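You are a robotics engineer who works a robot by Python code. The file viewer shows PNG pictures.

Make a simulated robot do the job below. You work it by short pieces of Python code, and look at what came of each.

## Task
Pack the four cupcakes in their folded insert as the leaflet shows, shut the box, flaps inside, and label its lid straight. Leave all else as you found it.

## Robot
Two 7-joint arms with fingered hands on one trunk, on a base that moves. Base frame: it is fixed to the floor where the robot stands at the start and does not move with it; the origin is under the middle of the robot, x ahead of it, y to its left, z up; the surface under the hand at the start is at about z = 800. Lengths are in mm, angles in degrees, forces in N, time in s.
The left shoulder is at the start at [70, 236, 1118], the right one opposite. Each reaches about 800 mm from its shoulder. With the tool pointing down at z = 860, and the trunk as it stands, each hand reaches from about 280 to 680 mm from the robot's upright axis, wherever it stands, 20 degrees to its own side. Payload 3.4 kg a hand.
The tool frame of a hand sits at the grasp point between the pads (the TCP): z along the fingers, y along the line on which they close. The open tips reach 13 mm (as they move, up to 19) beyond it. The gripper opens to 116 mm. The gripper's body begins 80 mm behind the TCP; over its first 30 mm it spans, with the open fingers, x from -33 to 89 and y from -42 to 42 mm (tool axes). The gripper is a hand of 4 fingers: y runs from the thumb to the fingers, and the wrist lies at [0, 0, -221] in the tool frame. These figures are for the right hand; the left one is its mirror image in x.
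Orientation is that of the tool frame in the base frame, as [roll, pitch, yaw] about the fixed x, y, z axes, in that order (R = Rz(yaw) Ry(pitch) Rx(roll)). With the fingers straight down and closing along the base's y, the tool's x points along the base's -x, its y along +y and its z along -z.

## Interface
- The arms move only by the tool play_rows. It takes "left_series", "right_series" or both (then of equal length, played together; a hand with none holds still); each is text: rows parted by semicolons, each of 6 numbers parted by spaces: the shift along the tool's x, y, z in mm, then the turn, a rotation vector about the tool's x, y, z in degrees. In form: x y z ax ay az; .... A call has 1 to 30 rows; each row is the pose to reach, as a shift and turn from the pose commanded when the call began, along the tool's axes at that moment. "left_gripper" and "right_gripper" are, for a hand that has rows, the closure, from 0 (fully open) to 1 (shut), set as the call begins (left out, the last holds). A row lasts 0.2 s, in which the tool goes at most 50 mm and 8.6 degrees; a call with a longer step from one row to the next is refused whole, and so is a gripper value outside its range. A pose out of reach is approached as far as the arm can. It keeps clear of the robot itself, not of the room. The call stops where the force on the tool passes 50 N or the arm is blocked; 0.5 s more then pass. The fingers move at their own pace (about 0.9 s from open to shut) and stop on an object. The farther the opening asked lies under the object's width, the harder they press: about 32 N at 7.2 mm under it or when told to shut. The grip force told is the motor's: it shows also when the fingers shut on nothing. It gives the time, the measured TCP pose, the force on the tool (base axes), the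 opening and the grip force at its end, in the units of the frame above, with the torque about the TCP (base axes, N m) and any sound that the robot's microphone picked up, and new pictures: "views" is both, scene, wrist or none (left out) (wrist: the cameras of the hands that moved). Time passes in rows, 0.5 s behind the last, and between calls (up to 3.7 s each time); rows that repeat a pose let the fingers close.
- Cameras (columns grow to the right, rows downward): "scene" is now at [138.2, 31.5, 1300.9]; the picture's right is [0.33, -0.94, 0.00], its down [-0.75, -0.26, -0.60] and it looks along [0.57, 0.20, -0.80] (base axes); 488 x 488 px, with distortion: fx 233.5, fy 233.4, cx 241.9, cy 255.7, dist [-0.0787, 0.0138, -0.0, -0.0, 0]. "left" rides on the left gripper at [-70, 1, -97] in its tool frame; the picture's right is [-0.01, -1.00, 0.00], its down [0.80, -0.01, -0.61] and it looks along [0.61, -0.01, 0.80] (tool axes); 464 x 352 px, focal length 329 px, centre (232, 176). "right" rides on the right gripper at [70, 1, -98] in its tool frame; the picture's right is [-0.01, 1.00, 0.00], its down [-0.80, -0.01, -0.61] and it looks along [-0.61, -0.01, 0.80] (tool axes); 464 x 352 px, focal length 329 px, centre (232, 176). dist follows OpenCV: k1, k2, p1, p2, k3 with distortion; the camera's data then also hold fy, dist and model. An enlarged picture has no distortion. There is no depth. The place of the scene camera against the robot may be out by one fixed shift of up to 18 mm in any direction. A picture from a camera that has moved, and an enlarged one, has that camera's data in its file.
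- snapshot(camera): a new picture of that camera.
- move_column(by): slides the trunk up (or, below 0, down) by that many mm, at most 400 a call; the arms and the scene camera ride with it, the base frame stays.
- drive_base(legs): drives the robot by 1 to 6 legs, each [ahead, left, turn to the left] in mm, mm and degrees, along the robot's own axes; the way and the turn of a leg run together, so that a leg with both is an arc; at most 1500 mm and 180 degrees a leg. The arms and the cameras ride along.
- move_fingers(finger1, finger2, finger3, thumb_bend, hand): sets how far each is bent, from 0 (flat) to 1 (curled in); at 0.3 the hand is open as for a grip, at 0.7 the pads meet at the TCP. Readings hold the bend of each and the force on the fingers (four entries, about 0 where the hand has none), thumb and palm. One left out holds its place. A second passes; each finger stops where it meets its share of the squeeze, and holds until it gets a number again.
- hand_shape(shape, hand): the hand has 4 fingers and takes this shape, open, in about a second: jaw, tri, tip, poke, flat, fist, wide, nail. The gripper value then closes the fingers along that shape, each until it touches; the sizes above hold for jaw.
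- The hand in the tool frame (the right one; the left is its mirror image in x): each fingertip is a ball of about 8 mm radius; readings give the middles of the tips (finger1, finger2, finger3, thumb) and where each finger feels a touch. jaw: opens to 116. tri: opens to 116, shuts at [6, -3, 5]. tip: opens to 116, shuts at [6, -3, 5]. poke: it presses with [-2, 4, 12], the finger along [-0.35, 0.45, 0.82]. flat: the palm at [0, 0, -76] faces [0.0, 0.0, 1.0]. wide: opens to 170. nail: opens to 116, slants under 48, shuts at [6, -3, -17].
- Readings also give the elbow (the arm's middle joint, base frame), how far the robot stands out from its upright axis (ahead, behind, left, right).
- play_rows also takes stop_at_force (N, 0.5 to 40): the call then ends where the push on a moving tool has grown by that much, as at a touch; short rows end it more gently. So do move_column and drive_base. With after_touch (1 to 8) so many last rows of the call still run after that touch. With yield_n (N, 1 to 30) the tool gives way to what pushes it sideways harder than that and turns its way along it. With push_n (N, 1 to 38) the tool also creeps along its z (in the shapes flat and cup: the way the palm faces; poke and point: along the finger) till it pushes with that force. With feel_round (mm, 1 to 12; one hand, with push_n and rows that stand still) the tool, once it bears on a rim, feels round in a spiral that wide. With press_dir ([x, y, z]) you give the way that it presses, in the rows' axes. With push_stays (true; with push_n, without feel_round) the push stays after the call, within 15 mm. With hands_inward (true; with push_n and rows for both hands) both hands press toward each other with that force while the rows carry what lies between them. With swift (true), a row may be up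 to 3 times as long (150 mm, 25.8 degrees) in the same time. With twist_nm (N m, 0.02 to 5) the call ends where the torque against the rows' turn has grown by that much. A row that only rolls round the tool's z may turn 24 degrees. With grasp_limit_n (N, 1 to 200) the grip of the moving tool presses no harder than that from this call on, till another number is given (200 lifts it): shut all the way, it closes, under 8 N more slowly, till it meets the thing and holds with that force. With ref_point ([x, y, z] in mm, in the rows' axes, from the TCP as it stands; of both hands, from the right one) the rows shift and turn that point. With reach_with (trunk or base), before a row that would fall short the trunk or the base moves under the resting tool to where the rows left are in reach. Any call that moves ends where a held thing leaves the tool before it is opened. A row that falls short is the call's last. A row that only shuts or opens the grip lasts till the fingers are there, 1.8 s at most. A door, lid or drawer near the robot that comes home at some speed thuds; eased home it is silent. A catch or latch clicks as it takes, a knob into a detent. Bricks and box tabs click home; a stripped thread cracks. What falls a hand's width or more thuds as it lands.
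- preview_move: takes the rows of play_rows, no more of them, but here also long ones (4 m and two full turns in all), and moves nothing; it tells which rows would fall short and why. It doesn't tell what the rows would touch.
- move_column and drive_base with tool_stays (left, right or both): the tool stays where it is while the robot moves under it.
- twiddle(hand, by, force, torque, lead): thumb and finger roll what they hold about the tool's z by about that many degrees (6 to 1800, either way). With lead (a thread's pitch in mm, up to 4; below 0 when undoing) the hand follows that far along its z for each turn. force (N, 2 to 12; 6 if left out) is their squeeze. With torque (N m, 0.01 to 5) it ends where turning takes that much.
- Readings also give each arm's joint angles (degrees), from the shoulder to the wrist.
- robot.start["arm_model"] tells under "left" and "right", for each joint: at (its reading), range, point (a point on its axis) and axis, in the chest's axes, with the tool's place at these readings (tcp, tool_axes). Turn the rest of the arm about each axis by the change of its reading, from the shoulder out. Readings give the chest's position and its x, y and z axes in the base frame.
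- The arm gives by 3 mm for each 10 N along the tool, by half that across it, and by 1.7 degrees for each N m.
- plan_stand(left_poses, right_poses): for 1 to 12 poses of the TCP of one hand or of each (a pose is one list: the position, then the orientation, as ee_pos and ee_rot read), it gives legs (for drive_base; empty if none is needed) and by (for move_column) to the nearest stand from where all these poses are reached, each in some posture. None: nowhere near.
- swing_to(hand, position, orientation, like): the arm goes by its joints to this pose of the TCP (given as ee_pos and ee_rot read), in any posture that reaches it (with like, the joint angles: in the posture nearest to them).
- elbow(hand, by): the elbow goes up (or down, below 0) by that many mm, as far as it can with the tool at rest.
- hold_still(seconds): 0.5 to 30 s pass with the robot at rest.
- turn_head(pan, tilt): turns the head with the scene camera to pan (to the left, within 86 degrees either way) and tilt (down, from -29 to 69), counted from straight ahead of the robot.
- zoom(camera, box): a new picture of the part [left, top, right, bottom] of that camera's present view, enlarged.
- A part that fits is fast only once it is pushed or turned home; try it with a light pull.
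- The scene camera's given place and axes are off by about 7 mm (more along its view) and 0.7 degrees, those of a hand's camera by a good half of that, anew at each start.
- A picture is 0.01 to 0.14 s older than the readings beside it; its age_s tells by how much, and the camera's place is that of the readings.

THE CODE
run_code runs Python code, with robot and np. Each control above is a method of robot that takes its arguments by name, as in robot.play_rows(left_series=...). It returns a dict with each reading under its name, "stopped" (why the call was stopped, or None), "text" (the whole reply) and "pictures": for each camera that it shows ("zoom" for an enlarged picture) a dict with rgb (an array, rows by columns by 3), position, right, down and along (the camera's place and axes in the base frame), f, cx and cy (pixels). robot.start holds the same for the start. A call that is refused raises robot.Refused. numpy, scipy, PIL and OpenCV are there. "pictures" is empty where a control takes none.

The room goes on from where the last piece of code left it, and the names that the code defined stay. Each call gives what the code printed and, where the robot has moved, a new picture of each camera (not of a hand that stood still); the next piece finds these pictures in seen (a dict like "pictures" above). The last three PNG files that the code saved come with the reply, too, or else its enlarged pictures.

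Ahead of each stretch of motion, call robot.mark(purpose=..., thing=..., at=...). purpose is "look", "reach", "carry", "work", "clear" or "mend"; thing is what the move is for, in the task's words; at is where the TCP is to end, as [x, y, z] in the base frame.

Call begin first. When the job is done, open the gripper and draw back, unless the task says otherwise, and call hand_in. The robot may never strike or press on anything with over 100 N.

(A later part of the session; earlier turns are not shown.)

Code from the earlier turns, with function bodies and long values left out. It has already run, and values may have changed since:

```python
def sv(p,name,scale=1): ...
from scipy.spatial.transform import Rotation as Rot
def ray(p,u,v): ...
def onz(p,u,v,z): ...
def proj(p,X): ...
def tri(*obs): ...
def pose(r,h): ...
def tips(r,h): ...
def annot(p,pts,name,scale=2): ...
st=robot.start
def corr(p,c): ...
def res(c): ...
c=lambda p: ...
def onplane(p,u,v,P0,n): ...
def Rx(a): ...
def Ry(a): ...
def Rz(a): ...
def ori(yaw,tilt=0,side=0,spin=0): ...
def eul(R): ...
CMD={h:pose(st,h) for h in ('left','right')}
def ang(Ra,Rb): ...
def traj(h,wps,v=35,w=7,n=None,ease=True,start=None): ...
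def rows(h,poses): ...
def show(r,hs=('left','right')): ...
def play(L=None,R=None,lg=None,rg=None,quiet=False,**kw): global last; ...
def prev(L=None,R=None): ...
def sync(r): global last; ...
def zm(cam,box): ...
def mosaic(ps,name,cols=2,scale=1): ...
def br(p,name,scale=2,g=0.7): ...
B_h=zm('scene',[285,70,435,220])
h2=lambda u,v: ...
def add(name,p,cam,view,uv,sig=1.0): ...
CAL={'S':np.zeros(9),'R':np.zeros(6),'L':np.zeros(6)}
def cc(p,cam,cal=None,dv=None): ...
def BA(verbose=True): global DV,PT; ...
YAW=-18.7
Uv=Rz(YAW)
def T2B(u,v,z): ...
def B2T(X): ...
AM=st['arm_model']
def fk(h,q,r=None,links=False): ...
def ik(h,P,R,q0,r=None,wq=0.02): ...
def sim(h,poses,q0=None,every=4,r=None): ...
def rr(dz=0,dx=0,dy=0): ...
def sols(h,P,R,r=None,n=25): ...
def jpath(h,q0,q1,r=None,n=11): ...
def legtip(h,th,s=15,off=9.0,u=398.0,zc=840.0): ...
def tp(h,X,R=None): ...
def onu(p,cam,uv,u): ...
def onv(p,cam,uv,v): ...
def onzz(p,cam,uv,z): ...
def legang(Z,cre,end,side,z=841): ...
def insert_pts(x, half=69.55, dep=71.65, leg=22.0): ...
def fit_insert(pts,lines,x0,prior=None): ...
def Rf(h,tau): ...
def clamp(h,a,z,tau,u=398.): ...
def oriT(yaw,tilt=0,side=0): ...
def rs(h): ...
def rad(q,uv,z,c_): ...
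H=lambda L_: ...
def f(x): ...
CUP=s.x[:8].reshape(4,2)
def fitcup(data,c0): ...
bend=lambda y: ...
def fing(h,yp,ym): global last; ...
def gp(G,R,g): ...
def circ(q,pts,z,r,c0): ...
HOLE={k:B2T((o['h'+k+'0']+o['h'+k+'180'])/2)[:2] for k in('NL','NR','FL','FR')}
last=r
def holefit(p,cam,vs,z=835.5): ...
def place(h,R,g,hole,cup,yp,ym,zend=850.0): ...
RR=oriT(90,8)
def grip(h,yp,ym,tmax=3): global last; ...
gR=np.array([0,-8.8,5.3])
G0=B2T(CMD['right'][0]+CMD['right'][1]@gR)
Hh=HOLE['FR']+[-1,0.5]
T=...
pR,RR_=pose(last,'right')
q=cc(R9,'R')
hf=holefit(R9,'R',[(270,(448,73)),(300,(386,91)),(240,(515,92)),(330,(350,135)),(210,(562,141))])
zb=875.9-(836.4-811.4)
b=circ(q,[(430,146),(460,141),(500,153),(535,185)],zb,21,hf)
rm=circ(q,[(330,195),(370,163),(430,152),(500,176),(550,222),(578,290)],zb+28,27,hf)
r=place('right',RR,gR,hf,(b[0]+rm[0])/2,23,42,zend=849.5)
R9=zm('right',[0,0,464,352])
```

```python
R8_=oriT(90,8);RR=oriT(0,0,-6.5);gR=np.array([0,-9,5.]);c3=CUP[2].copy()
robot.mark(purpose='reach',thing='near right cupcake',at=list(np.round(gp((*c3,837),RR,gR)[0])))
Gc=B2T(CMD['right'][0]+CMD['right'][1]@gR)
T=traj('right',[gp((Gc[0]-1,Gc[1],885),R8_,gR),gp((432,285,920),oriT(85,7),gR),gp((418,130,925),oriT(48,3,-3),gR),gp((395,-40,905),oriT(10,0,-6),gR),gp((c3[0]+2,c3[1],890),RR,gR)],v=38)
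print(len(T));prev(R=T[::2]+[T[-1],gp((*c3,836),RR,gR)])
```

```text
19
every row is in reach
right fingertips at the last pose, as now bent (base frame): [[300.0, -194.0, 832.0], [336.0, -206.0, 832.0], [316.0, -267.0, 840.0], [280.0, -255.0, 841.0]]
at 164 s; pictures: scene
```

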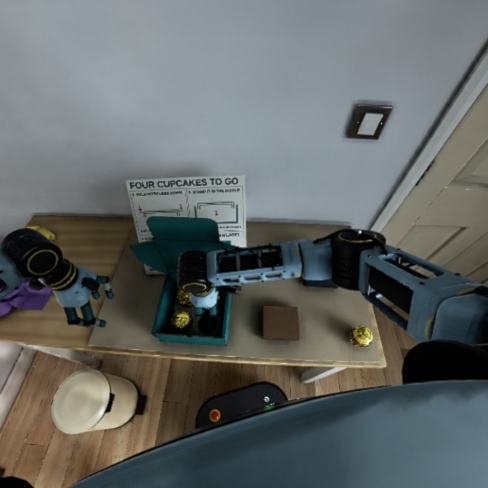

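```python
r=play(R=T,grasp_limit_n=20)
r=fing('right',28,45)
R9=zm('right',[0,0,464,352]);br(R9,'a.png',g=.7);Z=zm('scene',[140,255,240,355]);br(Z,'b.png',g=.5)
```

```text
t 169.3 stopped: None
  right pos [312.5, -221.5, 891.5] rot [-173.8, -0.1, 161.5] F [0.5, -0.3, -0.1] M [0.03, 0.01, 0.01] gap 51.6 grip 0.1 ff [0.0, 0.0, 0.0, 0.1, 0.1, 0.0] 
    q [27.3, 99.9, -77.9, 141.0, 49.9, -59.3, -15.2] elbow [168.8, -376.8, 1309.9]
  * right joints allow a turn about the tool's z of [190.0, -160.0]
 tips [[19.0, 28.5, 5.3], [-18.6, 27.5, 4.6], [-19.3, -45.6, 5.1], [19.5, -46.2, 4.6]] ff [0.0, 0.0, 0.1, 0.0, 0.0, 0.0] F [0.6, 0.0, -0.4] None None
at 170 s; pictures: scene, right, a.png, b.png
```

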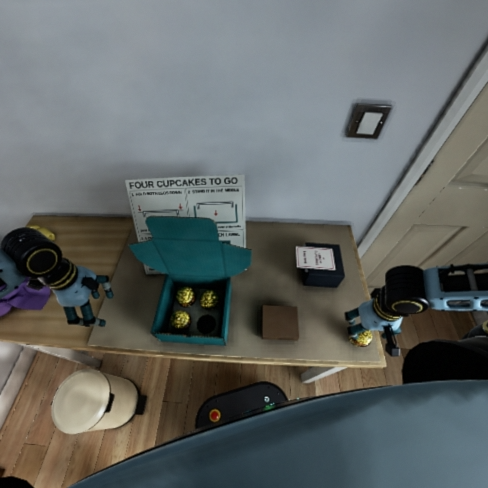

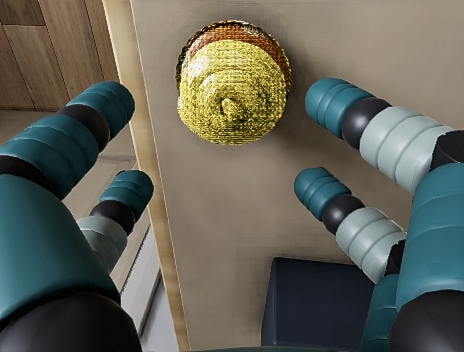

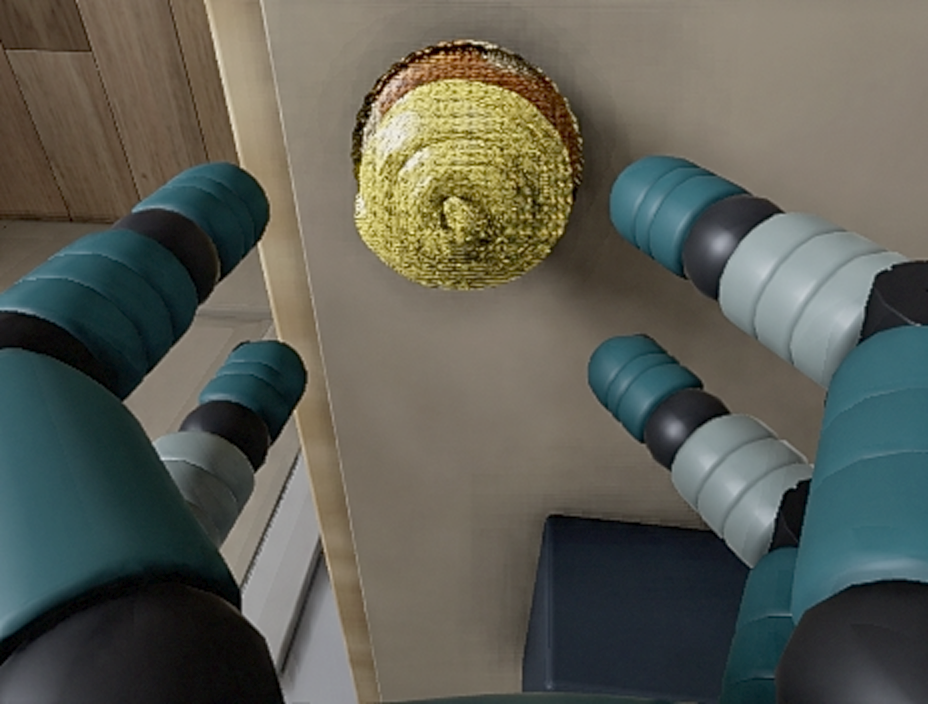

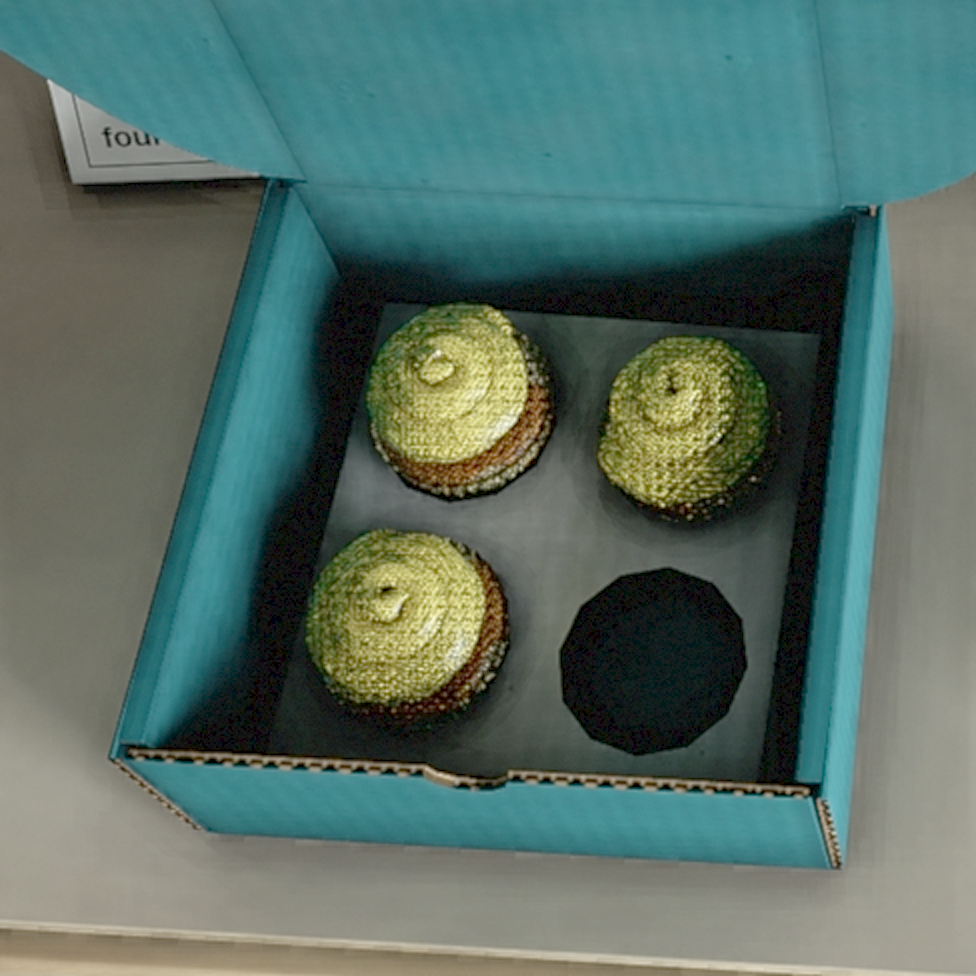

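```python
qS=cc(Z,'S')
xI=fit_insert([(qS,'hNR180',(639,755)),(qS,'hNR0',(668,567)),(qS,'hNR90',(559,658)),(qS,'hNR270',(748,661)),(qS,'cFR',(820,335)),(qS,'cFL',(384,303))],[],np.array([413,339,835.5,0,0,0,80,80.]),prior=np.array([.005,.005,5,5,5,.005,1,1]))
o=insert_pts(xI);HOLE={k:B2T((o['h'+k+'0']+o['h'+k+'180'])/2)[:2] for k in('NL','NR','FL','FR')};print(HOLE)
q=cc(R9,'R');c3=fitcup([('rim',q,[(353,145),(375,88),(420,50),(470,40),(530,62),(570,110),(583,160)])],c3)
pR,RR_=pose(last,'right');Gm=B2T(pR+RR_@gR);print('now',Gm)
T=traj('right',[gp((c3[0]-1,c3[1],876),RR,gR),gp((c3[0]-1,c3[1],838),RR,gR)],v=12)
r=play(R=T,grasp_limit_n=6,stop_at_force=2.5)
m=np.mean([B2T(t) for t in tips(r,'right')],0);print(m)
R9=zm('right',[0,0,464,352]);br(R9,'a.png',g=.6)
```

```text
fit [415.1 339.5 835.5   0.    0.   -1.3  80.   80. ] res [-0.6  0.4  0.5 -0.2  0.3 -3.1  0.2  2.5 -1.3 -0.6  0.5  0.5]
{'NL': array([381., 375.]), 'NR': array([379.5, 305.4]), 'FL': array([450.6, 373.5]), 'FR': array([449.1, 303.9])}
cup [ 362.8 -118.5] [-0.6 -0.6  0.2  0.6  0.1 -0.5 -0.5]
now [ 366.9 -118.9  887.4]
t 172.8 stopped: None
  right pos [308.0, -220.0, 840.6] rot [-173.8, -0.1, 161.5] F [0.7, -0.5, -0.4] M [-0.02, 0.0, 0.01] gap 59.6 grip 0.1 ff [0.0, 0.1, 0.0, 0.1, 0.0, 0.0] 
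    q [23.4, 91.6, -81.1, 133.0, 42.2, -56.6, -11.8] elbow [184.5, -377.1, 1270.9]
  * right joints allow a turn about the tool's z of [180.0, -160.0]
[ 362.2 -119.1  836.7]
at 173 s; pictures: scene, right, a.png
```

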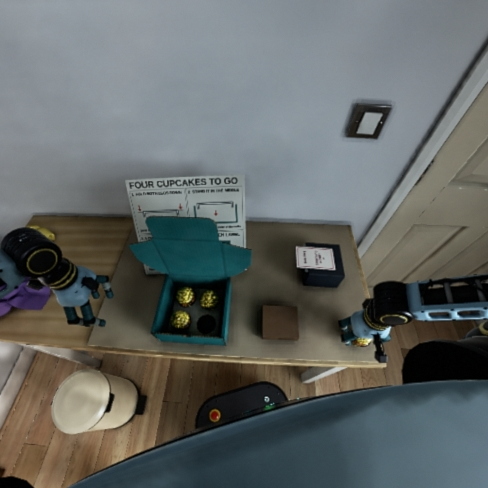

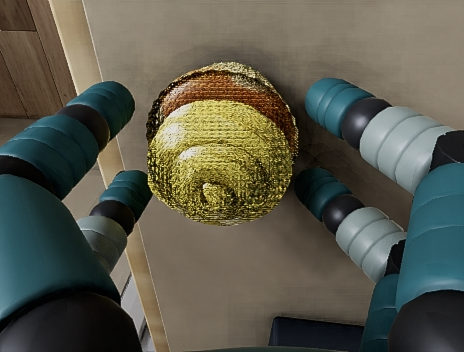

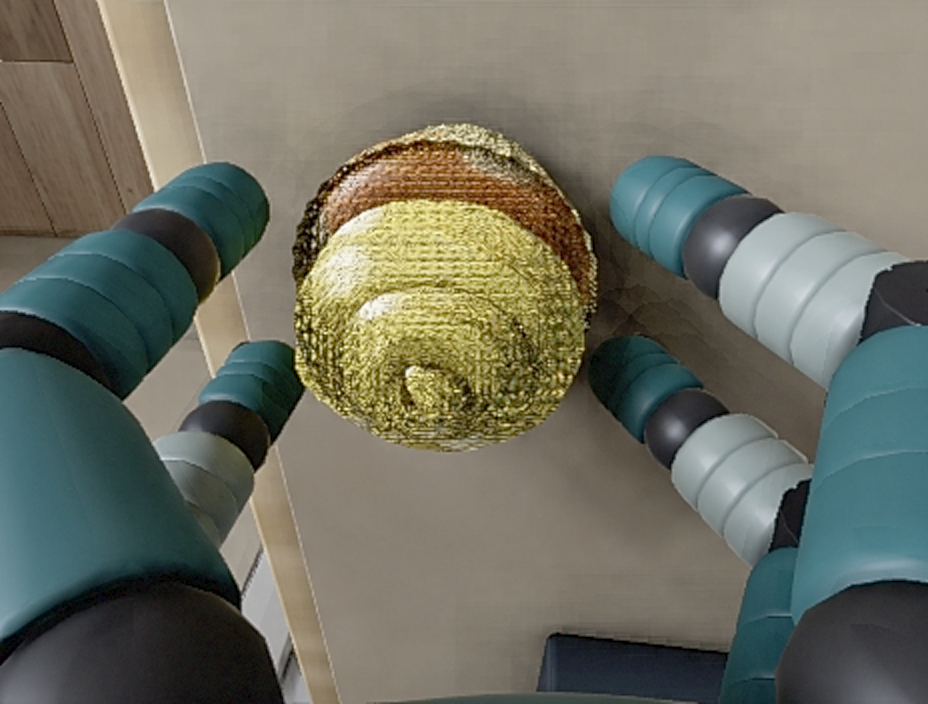

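```python
r=grip('right',6,35);m=np.mean([B2T(t) for t in tips(r,'right')],0);print(m);ZG=m[2]
ff=r['right_finger forces']
gR=np.mean(r['right_fingertips'],0);G0=B2T(CMD['right'][0]+CMD['right'][1]@gR);print(G0,gR)
Hh=HOLE['NR']
T=traj('right',[gp((G0[0]+6,G0[1]+4,864),RR,gR),gp((400,-40,890),RR,gR),gp((410,100,920),RR,gR),gp((395,205,935),RR,gR),gp((Hh[0]+1,Hh[1]-3,922),RR,gR),gp((Hh[0],Hh[1],876),RR,gR)],v=30)
print(len(T));prev(R=T)
if min(ff[0],ff[1],ff[2],ff[4])>0.4:
    robot.mark(purpose='carry',thing='cupcake to the near right hole',at=list(np.round(gp((*Hh,850),RR,gR)[0])))
    r=play(R=T);print(r['right_fingertips'],r.get('right_touch'))
    pR,RR_=pose(last,'right');Gm=B2T(pR+RR_@gR);print(Gm)
R9=zm('right',[0,0,464,352]);br(R9,'a.png',g=.45)
```

```text
tips [[18.5, 23.4, 6.9], [-19.1, 21.2, 6.1], [-19.2, -36.6, 4.9], [18.9, -36.3, 4.9]] ff [0.7, 0.4, 0.1, 0.1, 0.7, 0.1] F [-0.1, -0.5, -0.3] [[15.4, 15.5, 5.5], [-13.8, 15.7, 4.8], None, [15.1, -30.2, 5.5]] None
   [[19.1, 21.3, 5.9], [-19.3, 18.6, 6.9], [-19.2, -36.6, 4.9], [19.4, -36.0, 3.6]] [1.1, 0.9, 0.1, 0.1, 2.0, 0.0] 1.7
   [[18.8, 20.9, 5.8], [-19.1, 17.1, 6.1], [-19.2, -36.6, 4.9], [17.9, -35.9, 5.0]] [1.3, 0.8, 0.3, 0.0, 2.0, 0.0] 1.7
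   [[19.2, 19.1, 6.7], [-18.9, 15.6, 6.0], [-18.5, -34.8, 5.2], [18.9, -35.6, 5.2]] [1.6, 1.1, 1.0, 0.0, 3.1, 0.1] 3.4
  touch [[16.5, 12.2, 4.9], [-15.0, 9.8, 4.6], [-13.8, -30.5, 6.2], [15.1, -30.8, 5.7]]
[ 362.  -119.3  836. ]
[ 361.6 -118.5  837.2] [ 0.2 -8.9  5.8]
21
every row is in reach
right fingertips at the last pose, as now bent (base frame): [[449.0, 198.0, 874.0], [484.0, 183.0, 874.0], [468.0, 135.0, 881.0], [431.0, 146.0, 881.0]]
t 182.5 stopped: None
  right pos [461.7, 176.7, 882.8] rot [-173.6, 0.2, 161.5] F [0.0, 0.7, -0.9] M [0.02, -0.02, 0.0] gap 38.4 grip 2.0 ff [1.1, 1.0, 0.6, 0.1, 1.6, 0.1] 
    q [53.6, 4.7, -85.5, 86.6, 54.4, -95.0, 9.2] elbow [397.3, -96.0, 1126.9]
  * right_touch [[16.4, 11.3, 4.0], [-15.0, 8.4, 5.2], [-14.6, -31.4, 5.4], [15.3, -30.1, 4.8]]
  * right joints allow a turn about the tool's z of [180.0, -190.0]
[[19.0, 18.1, 4.8], [-19.1, 15.2, 4.1], [-19.2, -36.4, 4.1], [19.1, -36.6, 3.9]] [[16.4, 11.3, 4.0], [-15.0, 8.4, 5.2], [-14.6, -31.4, 5.4], [15.3, -30.1, 4.8]]
[380.5 305.9 878.1]
at 182 s; pictures: scene, right, a.png
```

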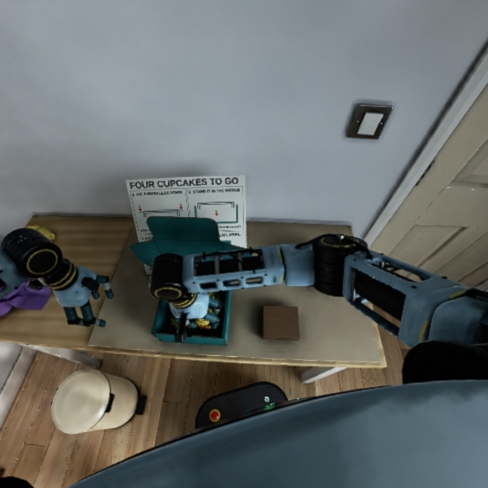

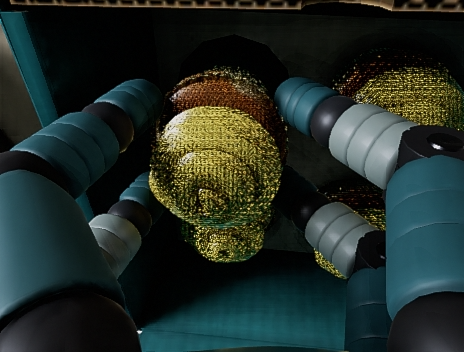

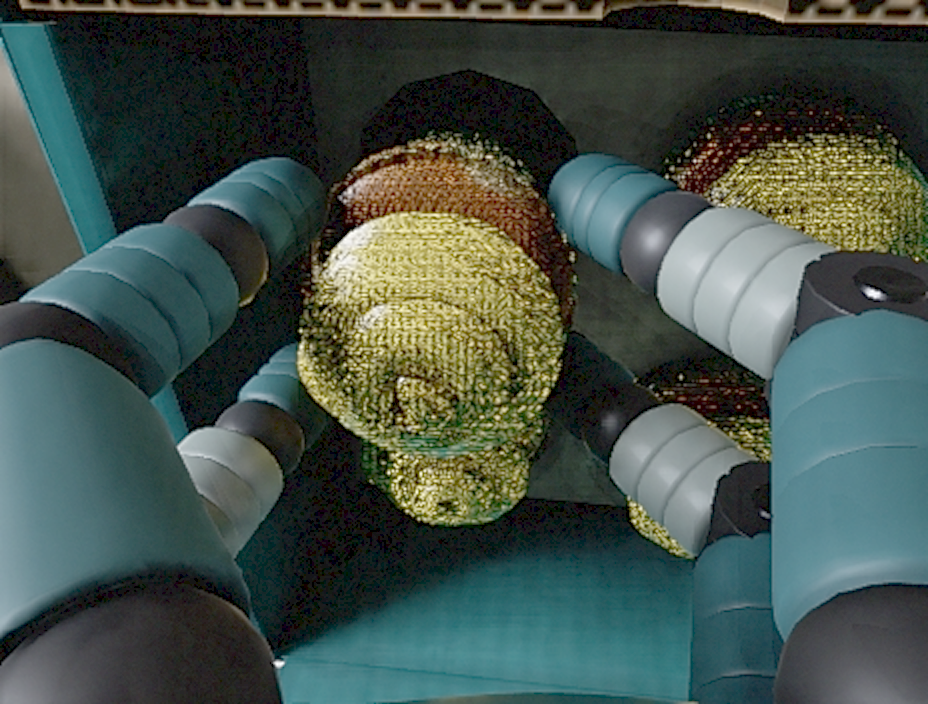

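```python
q=cc(R9,'R');hf=holefit(R9,'R',[(178,(468,69)),(208,(403,86)),(148,(534,92)),(238,(363,131)),(118,(575,143))])
zb=Gm[2]-(ZG-811.4)
b=circ(q,[(420,140),(452,131),(500,148),(530,175)],zb,21,hf);rm=circ(q,[(325,215),(350,170),(425,143),(490,165),(550,215),(576,280)],zb+28,27,hf);print(b,rm)
r=place('right',RR,gR,hf,(b[0]+rm[0])/2,23.5,42.5,zend=849.0)
R9=zm('right',[0,0,464,352]);br(R9,'a.png',g=.45)
```

```text
hole [[381.2, 306.9], [381.5, 306.7], [381.5, 307.2], [381.6, 307.2], [381.8, 306.9]]
(array([382. , 305.8]), array([-0.5,  0.6,  0. , -0.2])) (array([381.6, 306.3]), array([-2.8,  0.4,  1.9,  0.5, -0.7, -1.6]))
shift [-0.3  0.9] meas [380.5 305.9 878.1] cmd [379.5 305.4 876. ]
t 184.2 stopped: None
  right pos [461.3, 176.9, 854.9] rot [-173.6, 0.2, 161.5] F [0.2, 0.4, 0.1] M [0.01, 0.01, -0.01] gap 38.4 grip 2.1 ff [1.1, 0.9, 0.6, 0.1, 1.6, 0.1] 
    q [51.6, 4.0, -87.2, 82.8, 52.4, -91.5, 7.9] elbow [386.6, -94.5, 1119.6]
  * right_touch [[15.7, 11.2, 5.4], [-14.5, 9.5, 5.2], [-13.6, -31.0, 4.4], [14.8, -29.9, 5.0]]
  * right joints allow a turn about the tool's z of [180.0, -190.0]
[array([361.2, 332.8, 848. ]), array([399.3, 330.2, 849.2]), array([399.6, 278.9, 855. ]), array([361.3, 278.6, 855. ])]
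 tips [[18.5, 24.9, 5.1], [-19.1, 21.0, 3.4], [-18.6, -42.9, 5.0], [18.0, -42.9, 4.2]] ff [0.0, 0.0, 0.0, 0.0, 0.1, 0.0] F [1.0, 0.0, 0.6] None None
at 186 s; pictures: scene, right, a.png
```

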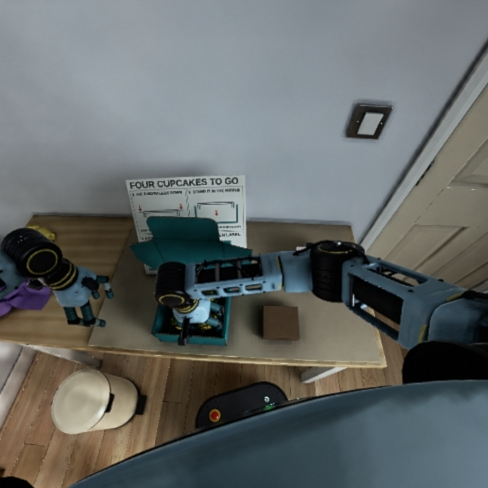

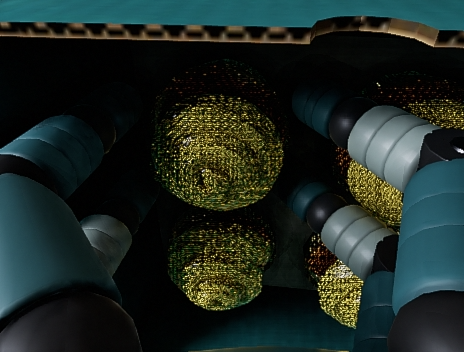

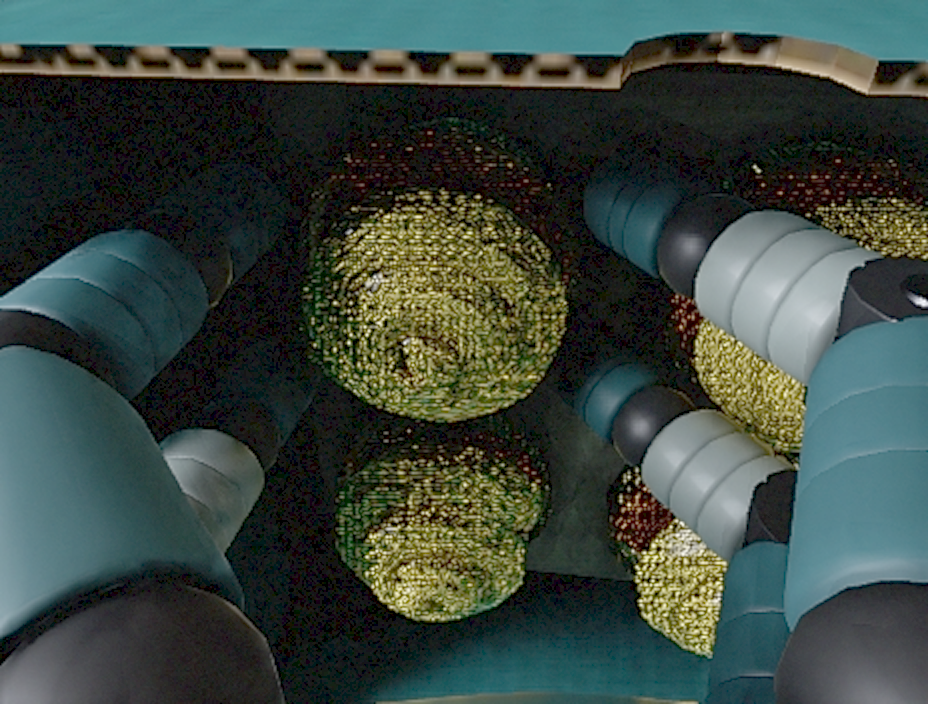

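```python
ph=np.array([535.0,-99.2,1060.7]);Rh=Rot.from_euler('xyz',[179.8,30.1,-130.2],degrees=True).as_matrix();q=cc(B_h,'S',dv=DV['S2'])
for y in(0,15): print('black box',[Rh.T@(onplane(q,*h2(*uv),ph+Rh@[0,y,0],Rh[:,1])-ph) for uv in[(343,240),(403,302),(470,92),(533,165)]])
print('camera',[Rh.T@(onplane(q,*h2(*uv),ph+Rh@[0,10,0],Rh[:,1])-ph) for uv in[(735,612),(865,600),(875,505),(905,490)]])
Gc=B2T(CMD['right'][0]+CMD['right'][1]@gR)
T=traj('right',[gp((Gc[0],Gc[1],885),RR,gR),gp((385,285,930),RR,gR),(T2B(420,150,1010),oriT(45)),(T2B(480,135,1060),oriT(85))],v=38)
print(len(T));prev(R=T)
q_=sim('right',T)
```

```text
black box [array([-52.6,   0. , -90.7]), array([-32.8,  -0. , -90.7]), array([ -53.9,   -0. , -123.8]), array([ -33.8,    0. , -123.4])]
black box [array([-54.5,  15. , -95.8]), array([-35.5,  15. , -95.9]), array([ -55.7,   15. , -127.6]), array([ -36.5,   15. , -127.2])]
camera [array([ 74.5,  10. , -99. ]), array([  89.5,   10. , -118. ]), array([  70.6,   10. , -130.1]), array([  71.4,   10. , -135.3])]
18
every row is in reach
right fingertips at the last pose, as now bent (base frame): [[469.0, -36.0, 1056.0], [487.0, -2.0, 1057.0], [545.0, -28.0, 1056.0], [530.0, -62.0, 1057.0]]
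0 [460.6 177.5 873.9] [ 52.8   3.8 -85.8  84.2  53.9 -94.    8.4] err 0.0 elbow [ 392.1  -92.3 1124.1] wrist [ 468.6  201.3 1093.9]
4 [457.6 135.4 951.1] [  57.8   14.1  -80.3  102.4   60.5 -102.8    5.9] err 0.0 elbow [ 404.7 -142.  1147.5] wrist [ 463.3  156.3 1171.5]
8 [447.4  31.1 996. ] [  60.6   39.8  -75.5  125.3   68.6 -100.   -24.8] err 0.0 elbow [ 373.6 -256.6 1182.8] wrist [ 447.6   37.2 1217.3]
12 [ 458.4  -13.5 1033.7] [ 64.9  50.5 -71.1 128.9  77.1 -99.  -59.2] err 0.0 elbow [ 352.1 -296.3 1213.9] wrist [ 458.4  -13.5 1255.1]
16 [ 490.6  -25.6 1056.1] [  68.8   50.1  -69.5  122.7   80.7 -100.5  -83.4] err 0.0 elbow [ 357.9 -295.4 1226.9] wrist [ 490.6  -25.6 1277.5]
17 [ 497.9  -26.  1060. ] [  69.6   49.5  -69.4  121.    81.1 -100.8  -88.1] err 0.0 elbow [ 360.8 -293.2 1228.8] wrist [ 498.   -26.  1281.4]
at 186 s; pictures: scene
```

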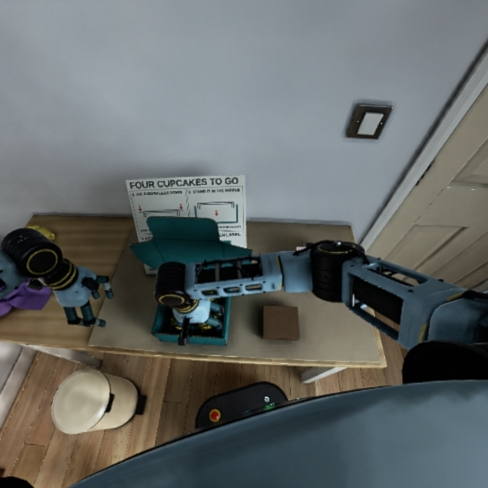

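```python
HU,HZ=498.2,889.8;VC={'right':260.5,'left':420.0}
def wingpose(h,beta,th,s=129,w=41,tau=9,n=0):
    b=np.radians(beta);t=np.radians(th);k=np.radians(tau)
    es=np.array([-np.cos(b),0,np.sin(b)]);ed=np.array([-np.sin(b),0,-np.cos(b)]);eo=np.array([0,1. if h=='left' else -1.,0])
    ew=np.cos(t)*eo+np.sin(t)*ed;en=-np.sin(t)*eo+np.cos(t)*ed
    z=-(np.cos(k)*es+np.sin(k)*ew);R=np.array([np.cross(en,z),en,z]).T
    G=np.array([HU,VC[h],HZ])+s*es+w*ew+n*en
    return (Uv@(G-5*z),Uv@R)
def seq(h):
    return [wingpose(h,90,0,s=185,w=50),wingpose(h,90,0)]+[wingpose(h,90,t) for t in(30,60,95)]+[wingpose(h,b,95) for b in(75,60,45,33)]+[wingpose(h,33,95,s=175,w=48)]
T=traj('right',[gp((Gc[0],Gc[1],885),RR,gR),gp((385,285,930),RR,gR),(T2B(410,190,1020),oriT(40,0,3)),(T2B(450,195,1082),oriT(75,0,8)),wingpose('right',90,0,s=190,w=50)],v=38)
TL_=traj('left',[(T2B(400,520,1040),oriT(93,0,-5)),(T2B(455,485,1085),oriT(91,0,-8)),wingpose('left',90,0,s=190,w=50)],n=len(T))
print(len(T));prev(L=TL_[1::2]+seq('left'),R=T[1::2]+seq('right'))
q1=sim('left',TL_+seq('left'),every=2);q2=sim('right',T+seq('right'),every=2)
```

```text
19
right hand would fall short: row 18, 19 (row 18: joint 2, 6 at its end (1 is at the shoulder); short by 5.0 mm and 2.0 degrees; another posture of the arm reaches the last pose; with reach_with the robot looks for a place from which the rows are in reach)
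left fingertips at the last pose, as now bent (base frame): [[421.0, 250.0, 928.0], [436.0, 248.0, 963.0], [455.0, 315.0, 958.0], [441.0, 317.0, 924.0]]
right fingertips at the last pose, as now bent (base frame): [[395.0, 171.0, 931.0], [407.0, 160.0, 965.0], [384.0, 100.0, 960.0], [370.0, 108.0, 927.0]]
0 [528.9 399.4 967.7] [  73.6   64.7  -89.1  111.9   78.6  -79.6 -145.6] err 0.0 elbow [ 310.4  604.5 1248.6] wrist [ 529.4  401.  1189.2]
2 [530.5 393.8 984.1] [  75.1   64.6  -87.8  112.3   80.9  -81.3 -146. ] err 0.0 elbow [ 311.9  604.2 1252.7] wrist [ 532.   398.7 1205.5]
4 [ 534.   385.7 1003.5] [  76.9   63.8  -86.3  112.1   83.7  -83.4 -146.3] err 0.0 elbow [ 316.1  602.3 1257. ] wrist [ 537.   394.7 1224.8]
6 [ 540.2  374.1 1025.3] [  78.9   62.1  -84.6  111.    86.9  -85.7 -146.6] err 0.0 elbow [ 324.   597.9 1261.5] wrist [ 544.9  388.4 1246.3]
8 [ 548.7  359.1 1047. ] [  80.9   59.3  -82.9  108.8   90.   -88.  -146.7] err 0.0 elbow [ 335.7  590.1 1265.9] wrist [ 555.3  378.7 1267.6]
10 [ 562.8  339.6 1069.7] [  83.1   54.7  -81.5  104.8   92.5  -90.4 -146.7] err 0.0 elbow [ 353.4  576.4 1271. ] wrist [ 570.8  363.5 1289.8]
12 [ 579.5  320.6 1083.5] [  84.6   49.7  -80.7   99.6   93.9  -91.7 -147.4] err 0.0 elbow [ 371.1  559.7 1274.4] wrist [ 588.8  348.3 1303.1]
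14 [ 595.  306. 1085.] [  84.9   45.5  -80.7   94.6   94.   -91.7 -148.7] err 0.0 elbow [ 384.6  544.5 1274.3] wrist [ 605.1  336.2 1304.2]
16 [ 609.6  295.1 1084.9] [  85.2   41.8  -80.8   89.7   93.9  -91.7 -150.3] err 0.0 elbow [ 395.4  530.5 1274.3] wrist [ 620.2  326.7 1303.9]
18 [ 622.8  286.2 1084.7] [  85.4   38.5  -80.9   85.1   93.8  -91.7 -151.9] err 0.0 elbow [ 404.3  517.4 1274.4] wrist [ 633.9  319.1 1303.5]
20 [ 620.   277.7 1023.7] [  79.9   37.6  -83.8   85.1   90.   -85.  -151.9] err 0.0 elbow [ 403.9  513.7 1250.4] wrist [ 631.   310.5 1242.5]
22 [ 579.   269.5 1023.7] [ 77.4  45.5 -83.2 106.2  79.1 -81.4 -78.4] err 0.0 elbow [ 380.5  544.8 1245.6] wrist [ 556.1  295.6 1242.5]
24 [ 534.5  258.7 1008.4] [ 69.8  53.5 -85.5 129.6  52.3 -76.6 -24.9] err 0.0 elbow [ 348.2  572.3 1226.6] wrist [ 448.2  284.8 1210.8]
26 [487.8 274.5 955.1] [ 44.9  66.9 -99.6 140.  -19.6 -60.6   3.3] err 0.0 elbow [ 263.8  610.1 1190.7] wrist [ 317.2  329.1 1085.3]
28 [437.2 290.9 947. ] [  33.4   70.6 -108.   138.   -56.   -63.9   20.9] err 0.0 elbow [ 229.9  618.6 1186.2] wrist [ 244.6  353.1 1037.2]
0 [460.6 177.5 874. ] [ 52.8   3.8 -85.8  84.2  53.9 -94.    8.4] err 0.0 elbow [ 392.1  -92.3 1124.1] wrist [ 468.6  201.3 1093.9]
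2 [460.1 167.7 917.3] [ 55.6   6.6 -82.7  91.7  57.  -99.7  10.5] err 0.0 elbow [ 400.7 -105.9 1135.9] wrist [ 468.   191.5 1137.3]
4 [457.9 138.1 952.8] [  57.8   13.9  -80.1  102.6   60.4 -102.7    6.5] err 0.0 elbow [ 404.9 -141.  1147.5] wrist [ 462.5  157.2 1173.3]
6 [453.8  95.9 981.4] [  59.6   25.   -77.5  114.9   64.1 -102.2   -5.5] err 0.0 elbow [ 399.  -192.7 1162.3] wrist [ 453.3  104.6 1202.6]
8 [ 449.9   56.5 1007.2] [ 60.9  36.2 -74.1 124.5  68.7 -99.8 -21.6] err 0.0 elbow [ 382.6 -242.1 1180.1] wrist [ 446.4   52.1 1228.6]
10 [ 452.    45.6 1037. ] [ 63.6  40.5 -70.7 127.9  73.9 -99.1 -37.4] err 0.0 elbow [ 377.7 -259.9 1196.5] wrist [ 445.9   30.9 1257.9]
12 [ 467.    42.4 1066.8] [ 66.9  41.6 -67.5 126.7  78.6 -99.3 -53.3] err 0.0 elbow [ 380.3 -264.5 1211.4] wrist [ 458.1   20.4 1286.9]
14 [ 485.9   40.6 1081.3] [ 68.7  41.9 -65.8 123.4  80.9 -98.7 -68.1] err 0.0 elbow [ 381.9 -265.8 1219. ] wrist [ 476.1   12.4 1300.7]
16 [ 509.8   39.5 1083.9] [ 69.8  41.  -65.8 118.4  81.  -97.8 -81.1] err 0.0 elbow [ 385.5 -262.5 1222.1] wrist [ 499.2    8.6 1302.9]
18 [ 539.1   38.9 1084.7] [ 71.   39.1 -66.2 111.6  80.8 -96.9 -93.3] err 0.0 elbow [ 391.7 -255.  1225. ] wrist [ 528.1    6.1 1303.4]
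20 [ 542.    47.4 1023.7] [ 65.7  38.2 -70.9 109.6  73.9 -90.4 -94.6] err 0.0 elbow [ 386.5 -250.7 1201.5] wrist [ 531.    14.7 1242.4]
22 [ 514.4   78.8 1023.7] [  60.9   29.3  -69.6  115.5   60.4 -101.3  -24.5] err 0.0 elbow [ 396.4 -213.1 1174.6] wrist [ 480.5   72.1 1242.4]
24 [ 485.7  114.5 1008.4] [  58.    16.3  -79.7  118.1   39.2 -113.3   21.5] err 0.0 elbow [ 403.8 -152.5 1149.4] wrist [ 401.4  146.2 1210.7]
26 [439.  130.3 955.1] [  76.7   -8.7 -123.2  112.3   37.5 -115.    63.3] err 0.0 elbow [ 428.   -37.7 1211.9] wrist [ 270.3  190.5 1085.2]
28 [388.8 147.9 947. ] [  79.6  -23.  -131.8  109.9   46.5 -115.    77. ] err 26.8 elbow [ 408.1   23.8 1225.8] wrist [ 219.3  197.  1060.6]
at 186 s; pictures: scene
```

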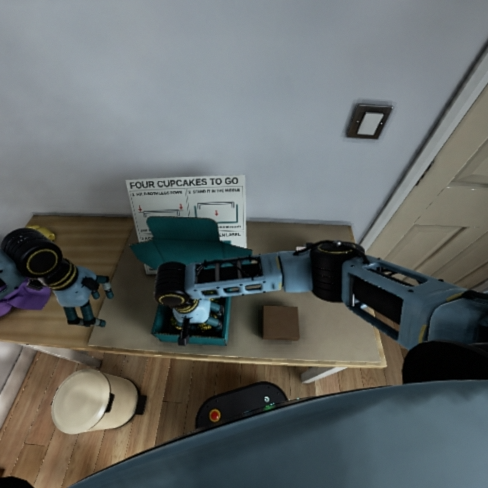

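```python
PL=lambda ps:[list(np.round(p,1))+list(np.round(eul(R),1)) for p,R in ps]
print(robot.plan_stand(left_poses=PL(seq('left')),right_poses=PL(seq('right')))['text'])
def stance(u,v,hd,z=1287):
    r=dict(last);B=T2B(u,v,z);Rr=Rz(YAW+hd);r['chest position']=list(B+Rr@[2,0,0]);r['chest axes']=Rr.T.tolist();return r
def trial(h,poses,r,q0):
    q=np.array(q0,float);lo,hi=np.array(AM[h]['range']).T;out=[]
    for P,R in poses:
        q,e=ik(h,P,R,q,r);out.append((np.min(np.minimum(q-lo,hi-q)),e,q.copy()))
    k=int(np.argmin([o[0] for o in out]));return 'margin %.0f at %d err %.1f q_end %s'%(out[k][0],k,max(o[1] for o in out),np.round(out[-1][2]))
for (u,v,hd) in [(54,159,18.7),(20,250,10),(20,300,0),(-10,300,0),(0,260,0),(0,230,-5)]:
    r_=stance(u,v,hd);print((u,v,hd))
    print('  L',trial('left',seq('left'),r_,[80,40,-83,85,90,-85,-150]));print('  R',trial('right',seq('right'),r_,[68,39,-68,110,78,-93,-93]))
L0=st['pictures']['left'];print('brown leg',B2T(onz(L0,95,60,0)),B2T(onz(L0,0,130,400)))
```

```text
legs: [[0.0, 75.0, 0.0], [0.0, 0.0, -15.0]]
by: 100.0
(54, 159, 18.7)
  L margin 3 at 6 err 0.0 q_end [  33.   71. -107.  138.  -56.  -63.   21.]
  R margin 0 at 8 err 26.9 q_end [  80.  -23. -131.  110.   47. -115.   77.]
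(20, 250, 10)
  L margin 5 at 6 err 0.0 q_end [  44.   48. -121.  136.  -46.  -91.   20.]
  R margin 0 at 7 err 0.0 q_end [  22.   18. -103.  118.  -48. -115.   10.]
(20, 300, 0)
  L margin 2 at 6 err 0.0 q_end [  47.   36. -128.  134.  -39. -112.   27.]
  R margin 0 at 9 err 0.0 q_end [  39.   20. -117.  124.  -36. -115.   19.]
(-10, 300, 0)
  L margin 7 at 6 err 0.0 q_end [  48.   39. -123.  133.  -36. -106.   26.]
  R margin 3 at 9 err 0.0 q_end [  45.   20. -117.  123.  -30. -112.   22.]
(0, 260, 0)
  L margin 2 at 6 err 0.0 q_end [  41.   52. -120.  137.  -46.  -98.   24.]
  R margin 0 at 9 err 0.0 q_end [  43.   11. -116.  116.  -27. -115.   21.]
(0, 230, -5)
  L margin 0 at 6 err 16.9 q_end [  34.   64. -117.  139.  -53.  -95.   28.]
  R margin 1 at 9 err 0.0 q_end [  51.   -2. -121.  109.  -15. -114.   28.]
brown leg [-204.3  777.5    0. ] [-262.7  855.8  400. ]
at 186 s; pictures: scene
```

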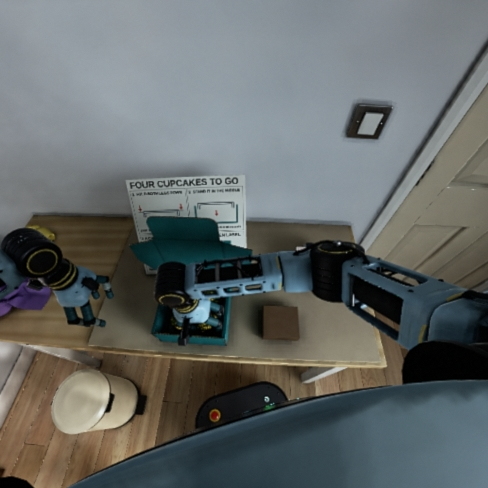

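```python
def seq2(h):
    return [wingpose(h,90,0,s=185,w=50),wingpose(h,90,0)]+[wingpose(h,90,t) for t in(20,45,70,95)]+[wingpose(h,b,95) for b in(80,70,60,50,42,33)]+[wingpose(h,33,95,s=170,w=47)]
for (u,v,hd,z) in [(-50,300,0,1287),(-80,300,0,1287),(-50,270,8,1287),(-80,260,8,1287),(-50,200,18.7,1287),(-60,300,0,1200),(-60,300,0,1350)]:
    r_=stance(u,v,hd,z);print((u,v,hd,z))
    print('  L',trial('left',seq2('left'),r_,[80,30,-83,85,90,-85,-150]));print('  R',trial('right',seq2('right'),r_,[68,39,-68,100,78,-93,-110]))
```

```text
(-50, 300, 0, 1287)
  L margin 12 at 9 err 0.0 q_end [  50.   41. -117.  130.  -32.  -98.   24.]
  R margin 11 at 12 err 0.0 q_end [  45.   23. -110.  120.  -28. -104.   19.]
(-80, 300, 0, 1287)
  L margin 17 at 9 err 0.0 q_end [  52.   42. -113.  127.  -29.  -93.   24.]
  R margin 16 at 12 err 0.0 q_end [  46.   25. -106.  117.  -26.  -99.   17.]
(-50, 270, 8, 1287)
  L margin 16 at 12 err 0.0 q_end [  50.   43. -114.  128.  -33.  -87.   20.]
  R margin 3 at 12 err 0.0 q_end [  46.   22. -111.  119.  -25. -112.   24.]
(-80, 260, 8, 1287)
  L margin 16 at 1 err 0.0 q_end [  50.   45. -109.  126.  -30.  -81.   19.]
  R margin 8 at 12 err 0.0 q_end [  47.   22. -108.  115.  -22. -107.   22.]
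(-50, 200, 18.7, 1287)
  L margin 5 at 1 err 0.0 q_end [  45.   51. -102.  126.  -34.  -65.   13.]
  R margin 0 at 12 err 0.0 q_end [  33.   18.  -97.  112.  -33. -115.   17.]
(-60, 300, 0, 1200)
  L margin 0 at 12 err 0.0 q_end [  67.   42. -118.  144.  -18. -105.   22.]
  R margin 2 at 12 err 0.0 q_end [  61.   22. -109.  132.  -12. -113.   18.]
(-60, 300, 0, 1350)
  L margin 23 at 8 err 0.0 q_end [  40.   39. -112.  116.  -37.  -89.   28.]
  R margin 22 at 12 err 0.0 q_end [  35.   23. -106.  106.  -35.  -93.   21.]
at 186 s; pictures: none, as the robot has not moved
```

```python
Gc=B2T(CMD['right'][0]+CMD['right'][1]@gR)
T=traj('right',[gp((Gc[0],Gc[1],885),RR,gR),gp((385,285,930),RR,gR),(T2B(415,195,985),oriT(45,0,2))],v=32)
robot.mark(purpose='reach',thing='wings of the lid',at=list(np.round(wingpose('right',90,0)[0])))
r=play(R=T,grasp_limit_n=20)
Zin=zm('scene',[140,255,240,355]);br(Zin,'b.png',g=.5)
cur=np.array(last['robot x, y, heading']);tgt=T2B(-72,300,0)[:2];d=Rz(9.35-cur[2])[:2,:2]@(tgt-cur[:2])*1.004;print(cur,tgt,d)
r=robot.drive_base(legs=[[float(d[0]),float(d[1]),-18.7-float(cur[2])]]);sync(r);show(r);print(r['robot x, y, heading'],B2T(list(r['robot x, y, heading'][:2])+[0]))
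S5=r['pictures']['scene']
```

```text
t 188.7 stopped: None
  right pos [457.9, 49.0, 986.8] rot [178.7, 1.6, -153.6] F [-0.8, -1.0, 0.0] M [-0.01, 0.0, 0.02] gap 52.1 grip 0.0 ff [0.0, 0.0, 0.1, 0.0, 0.1, 0.0] 
    q [61.3, 39.1, -77.8, 123.6, 67.3, -94.5, -35.7] elbow [378.5, -253.7, 1187.5]
  * right joints allow a turn about the tool's z of [220.0, -140.0]
[102.6 133.1   0. ] [ 28.  307.2] [-102.3  160.4]
t 190.4 stopped: None
  left pos [517.2, 425.4, 956.2] rot [179.7, 0.0, -122.6] F [-0.4, -0.7, -0.5] M [0.02, -0.04, 0.0] gap 54.3 grip 0.1 ff [0.0, 0.0, 0.0, 0.0, 0.1, 0.0] 
    q [72.6, 64.8, -89.9, 111.5, 77.2, -78.3, -145.8] elbow [373.5, 688.7, 1246.2]
  right pos [336.4, 111.7, 985.1] rot [178.6, 1.5, -172.3] F [-0.3, -0.2, -0.2] M [0.01, 0.01, -0.03] gap 52.1 grip 0.0 ff [0.1, 0.0, 0.0, 0.0, 0.0, 0.0] 
    q [61.3, 39.1, -77.8, 123.4, 67.4, -94.5, -35.8] elbow [161.4, -140.7, 1185.1]
[25.3, 310.8, -18.9] [-75.7 302.5   0. ]
at 190 s; pictures: scene, right, left, b.png
```

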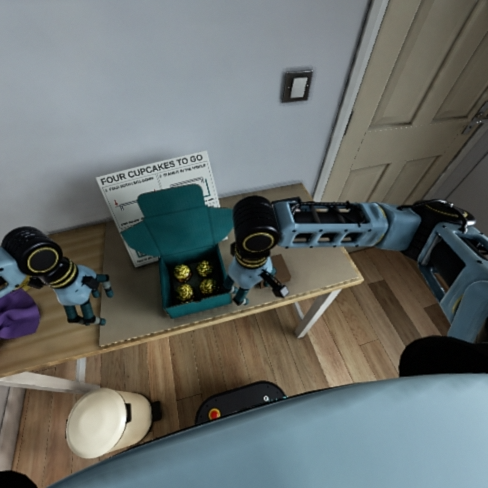

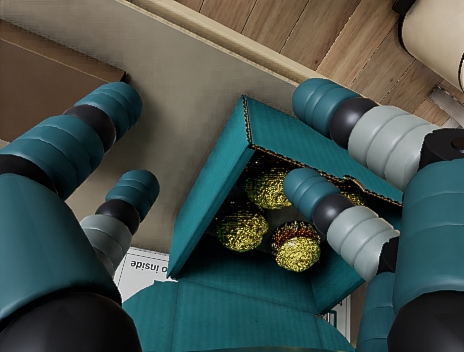

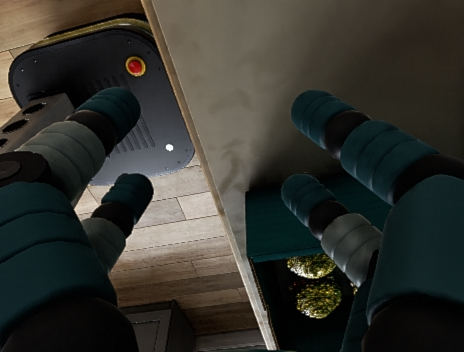

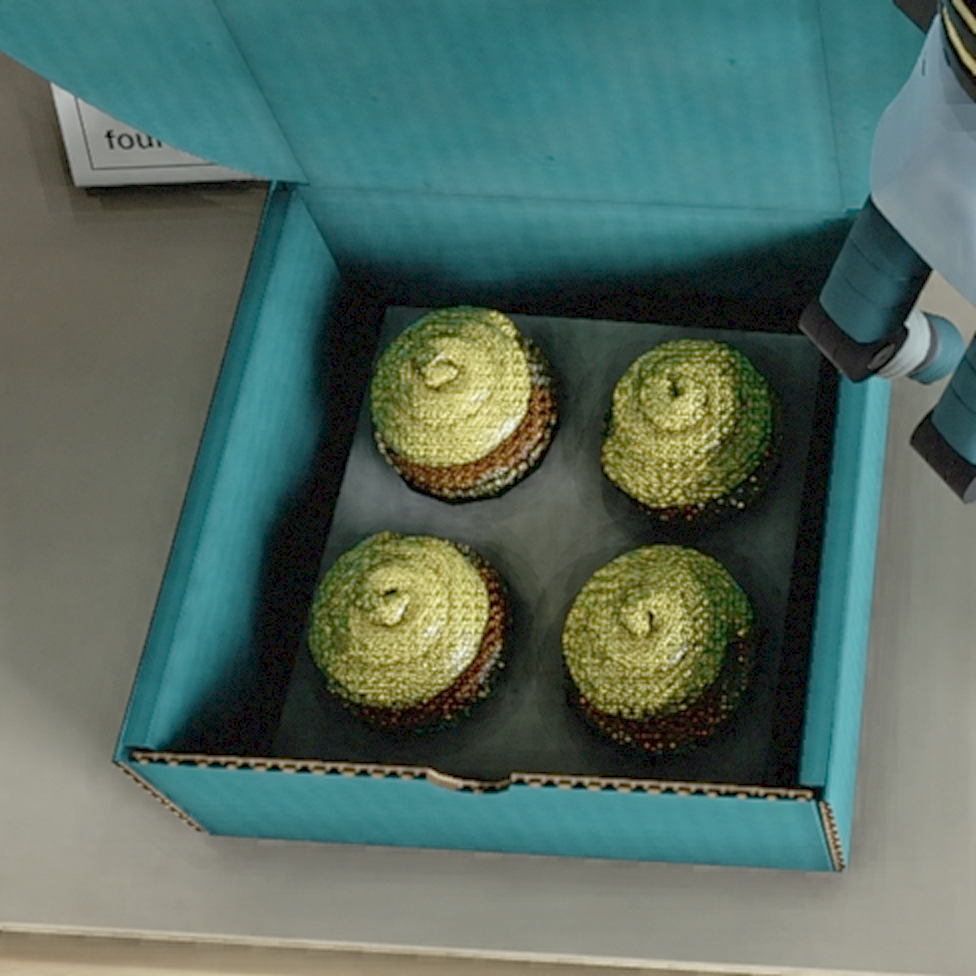

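```python
def cc(p,cam,cal=None,dv=None):
    k=(cal or CAL)[cam]; q=corr(p,k[:6])
    if cam=='S': q['position']=q['position']+Rz(p.get('hd',0))@k[6:9]
    if dv is not None:
        q['position']=q['position']+dv[:3]; Rr=Rot.from_rotvec(np.radians(dv[3:])).as_matrix()
        for a in('right','down','along'): q[a]=Rr@q[a]
    return q
def zm(cam,box):
    p=dict(robot.zoom(camera=cam,box=list(box))['pictures']['zoom']);p['hd']=last['robot x, y, heading'][2];return p
Za=zm('scene',[115,175,245,305]);Zb=zm('scene',[150,240,240,330]);R10=zm('right',[130,60,430,352])
br(Za,'a.png',g=.6);br(Zb,'b.png',g=.5);br(R10,'c.png',g=.55)
```

```text
at 190 s; pictures: a.png, b.png, c.png
```

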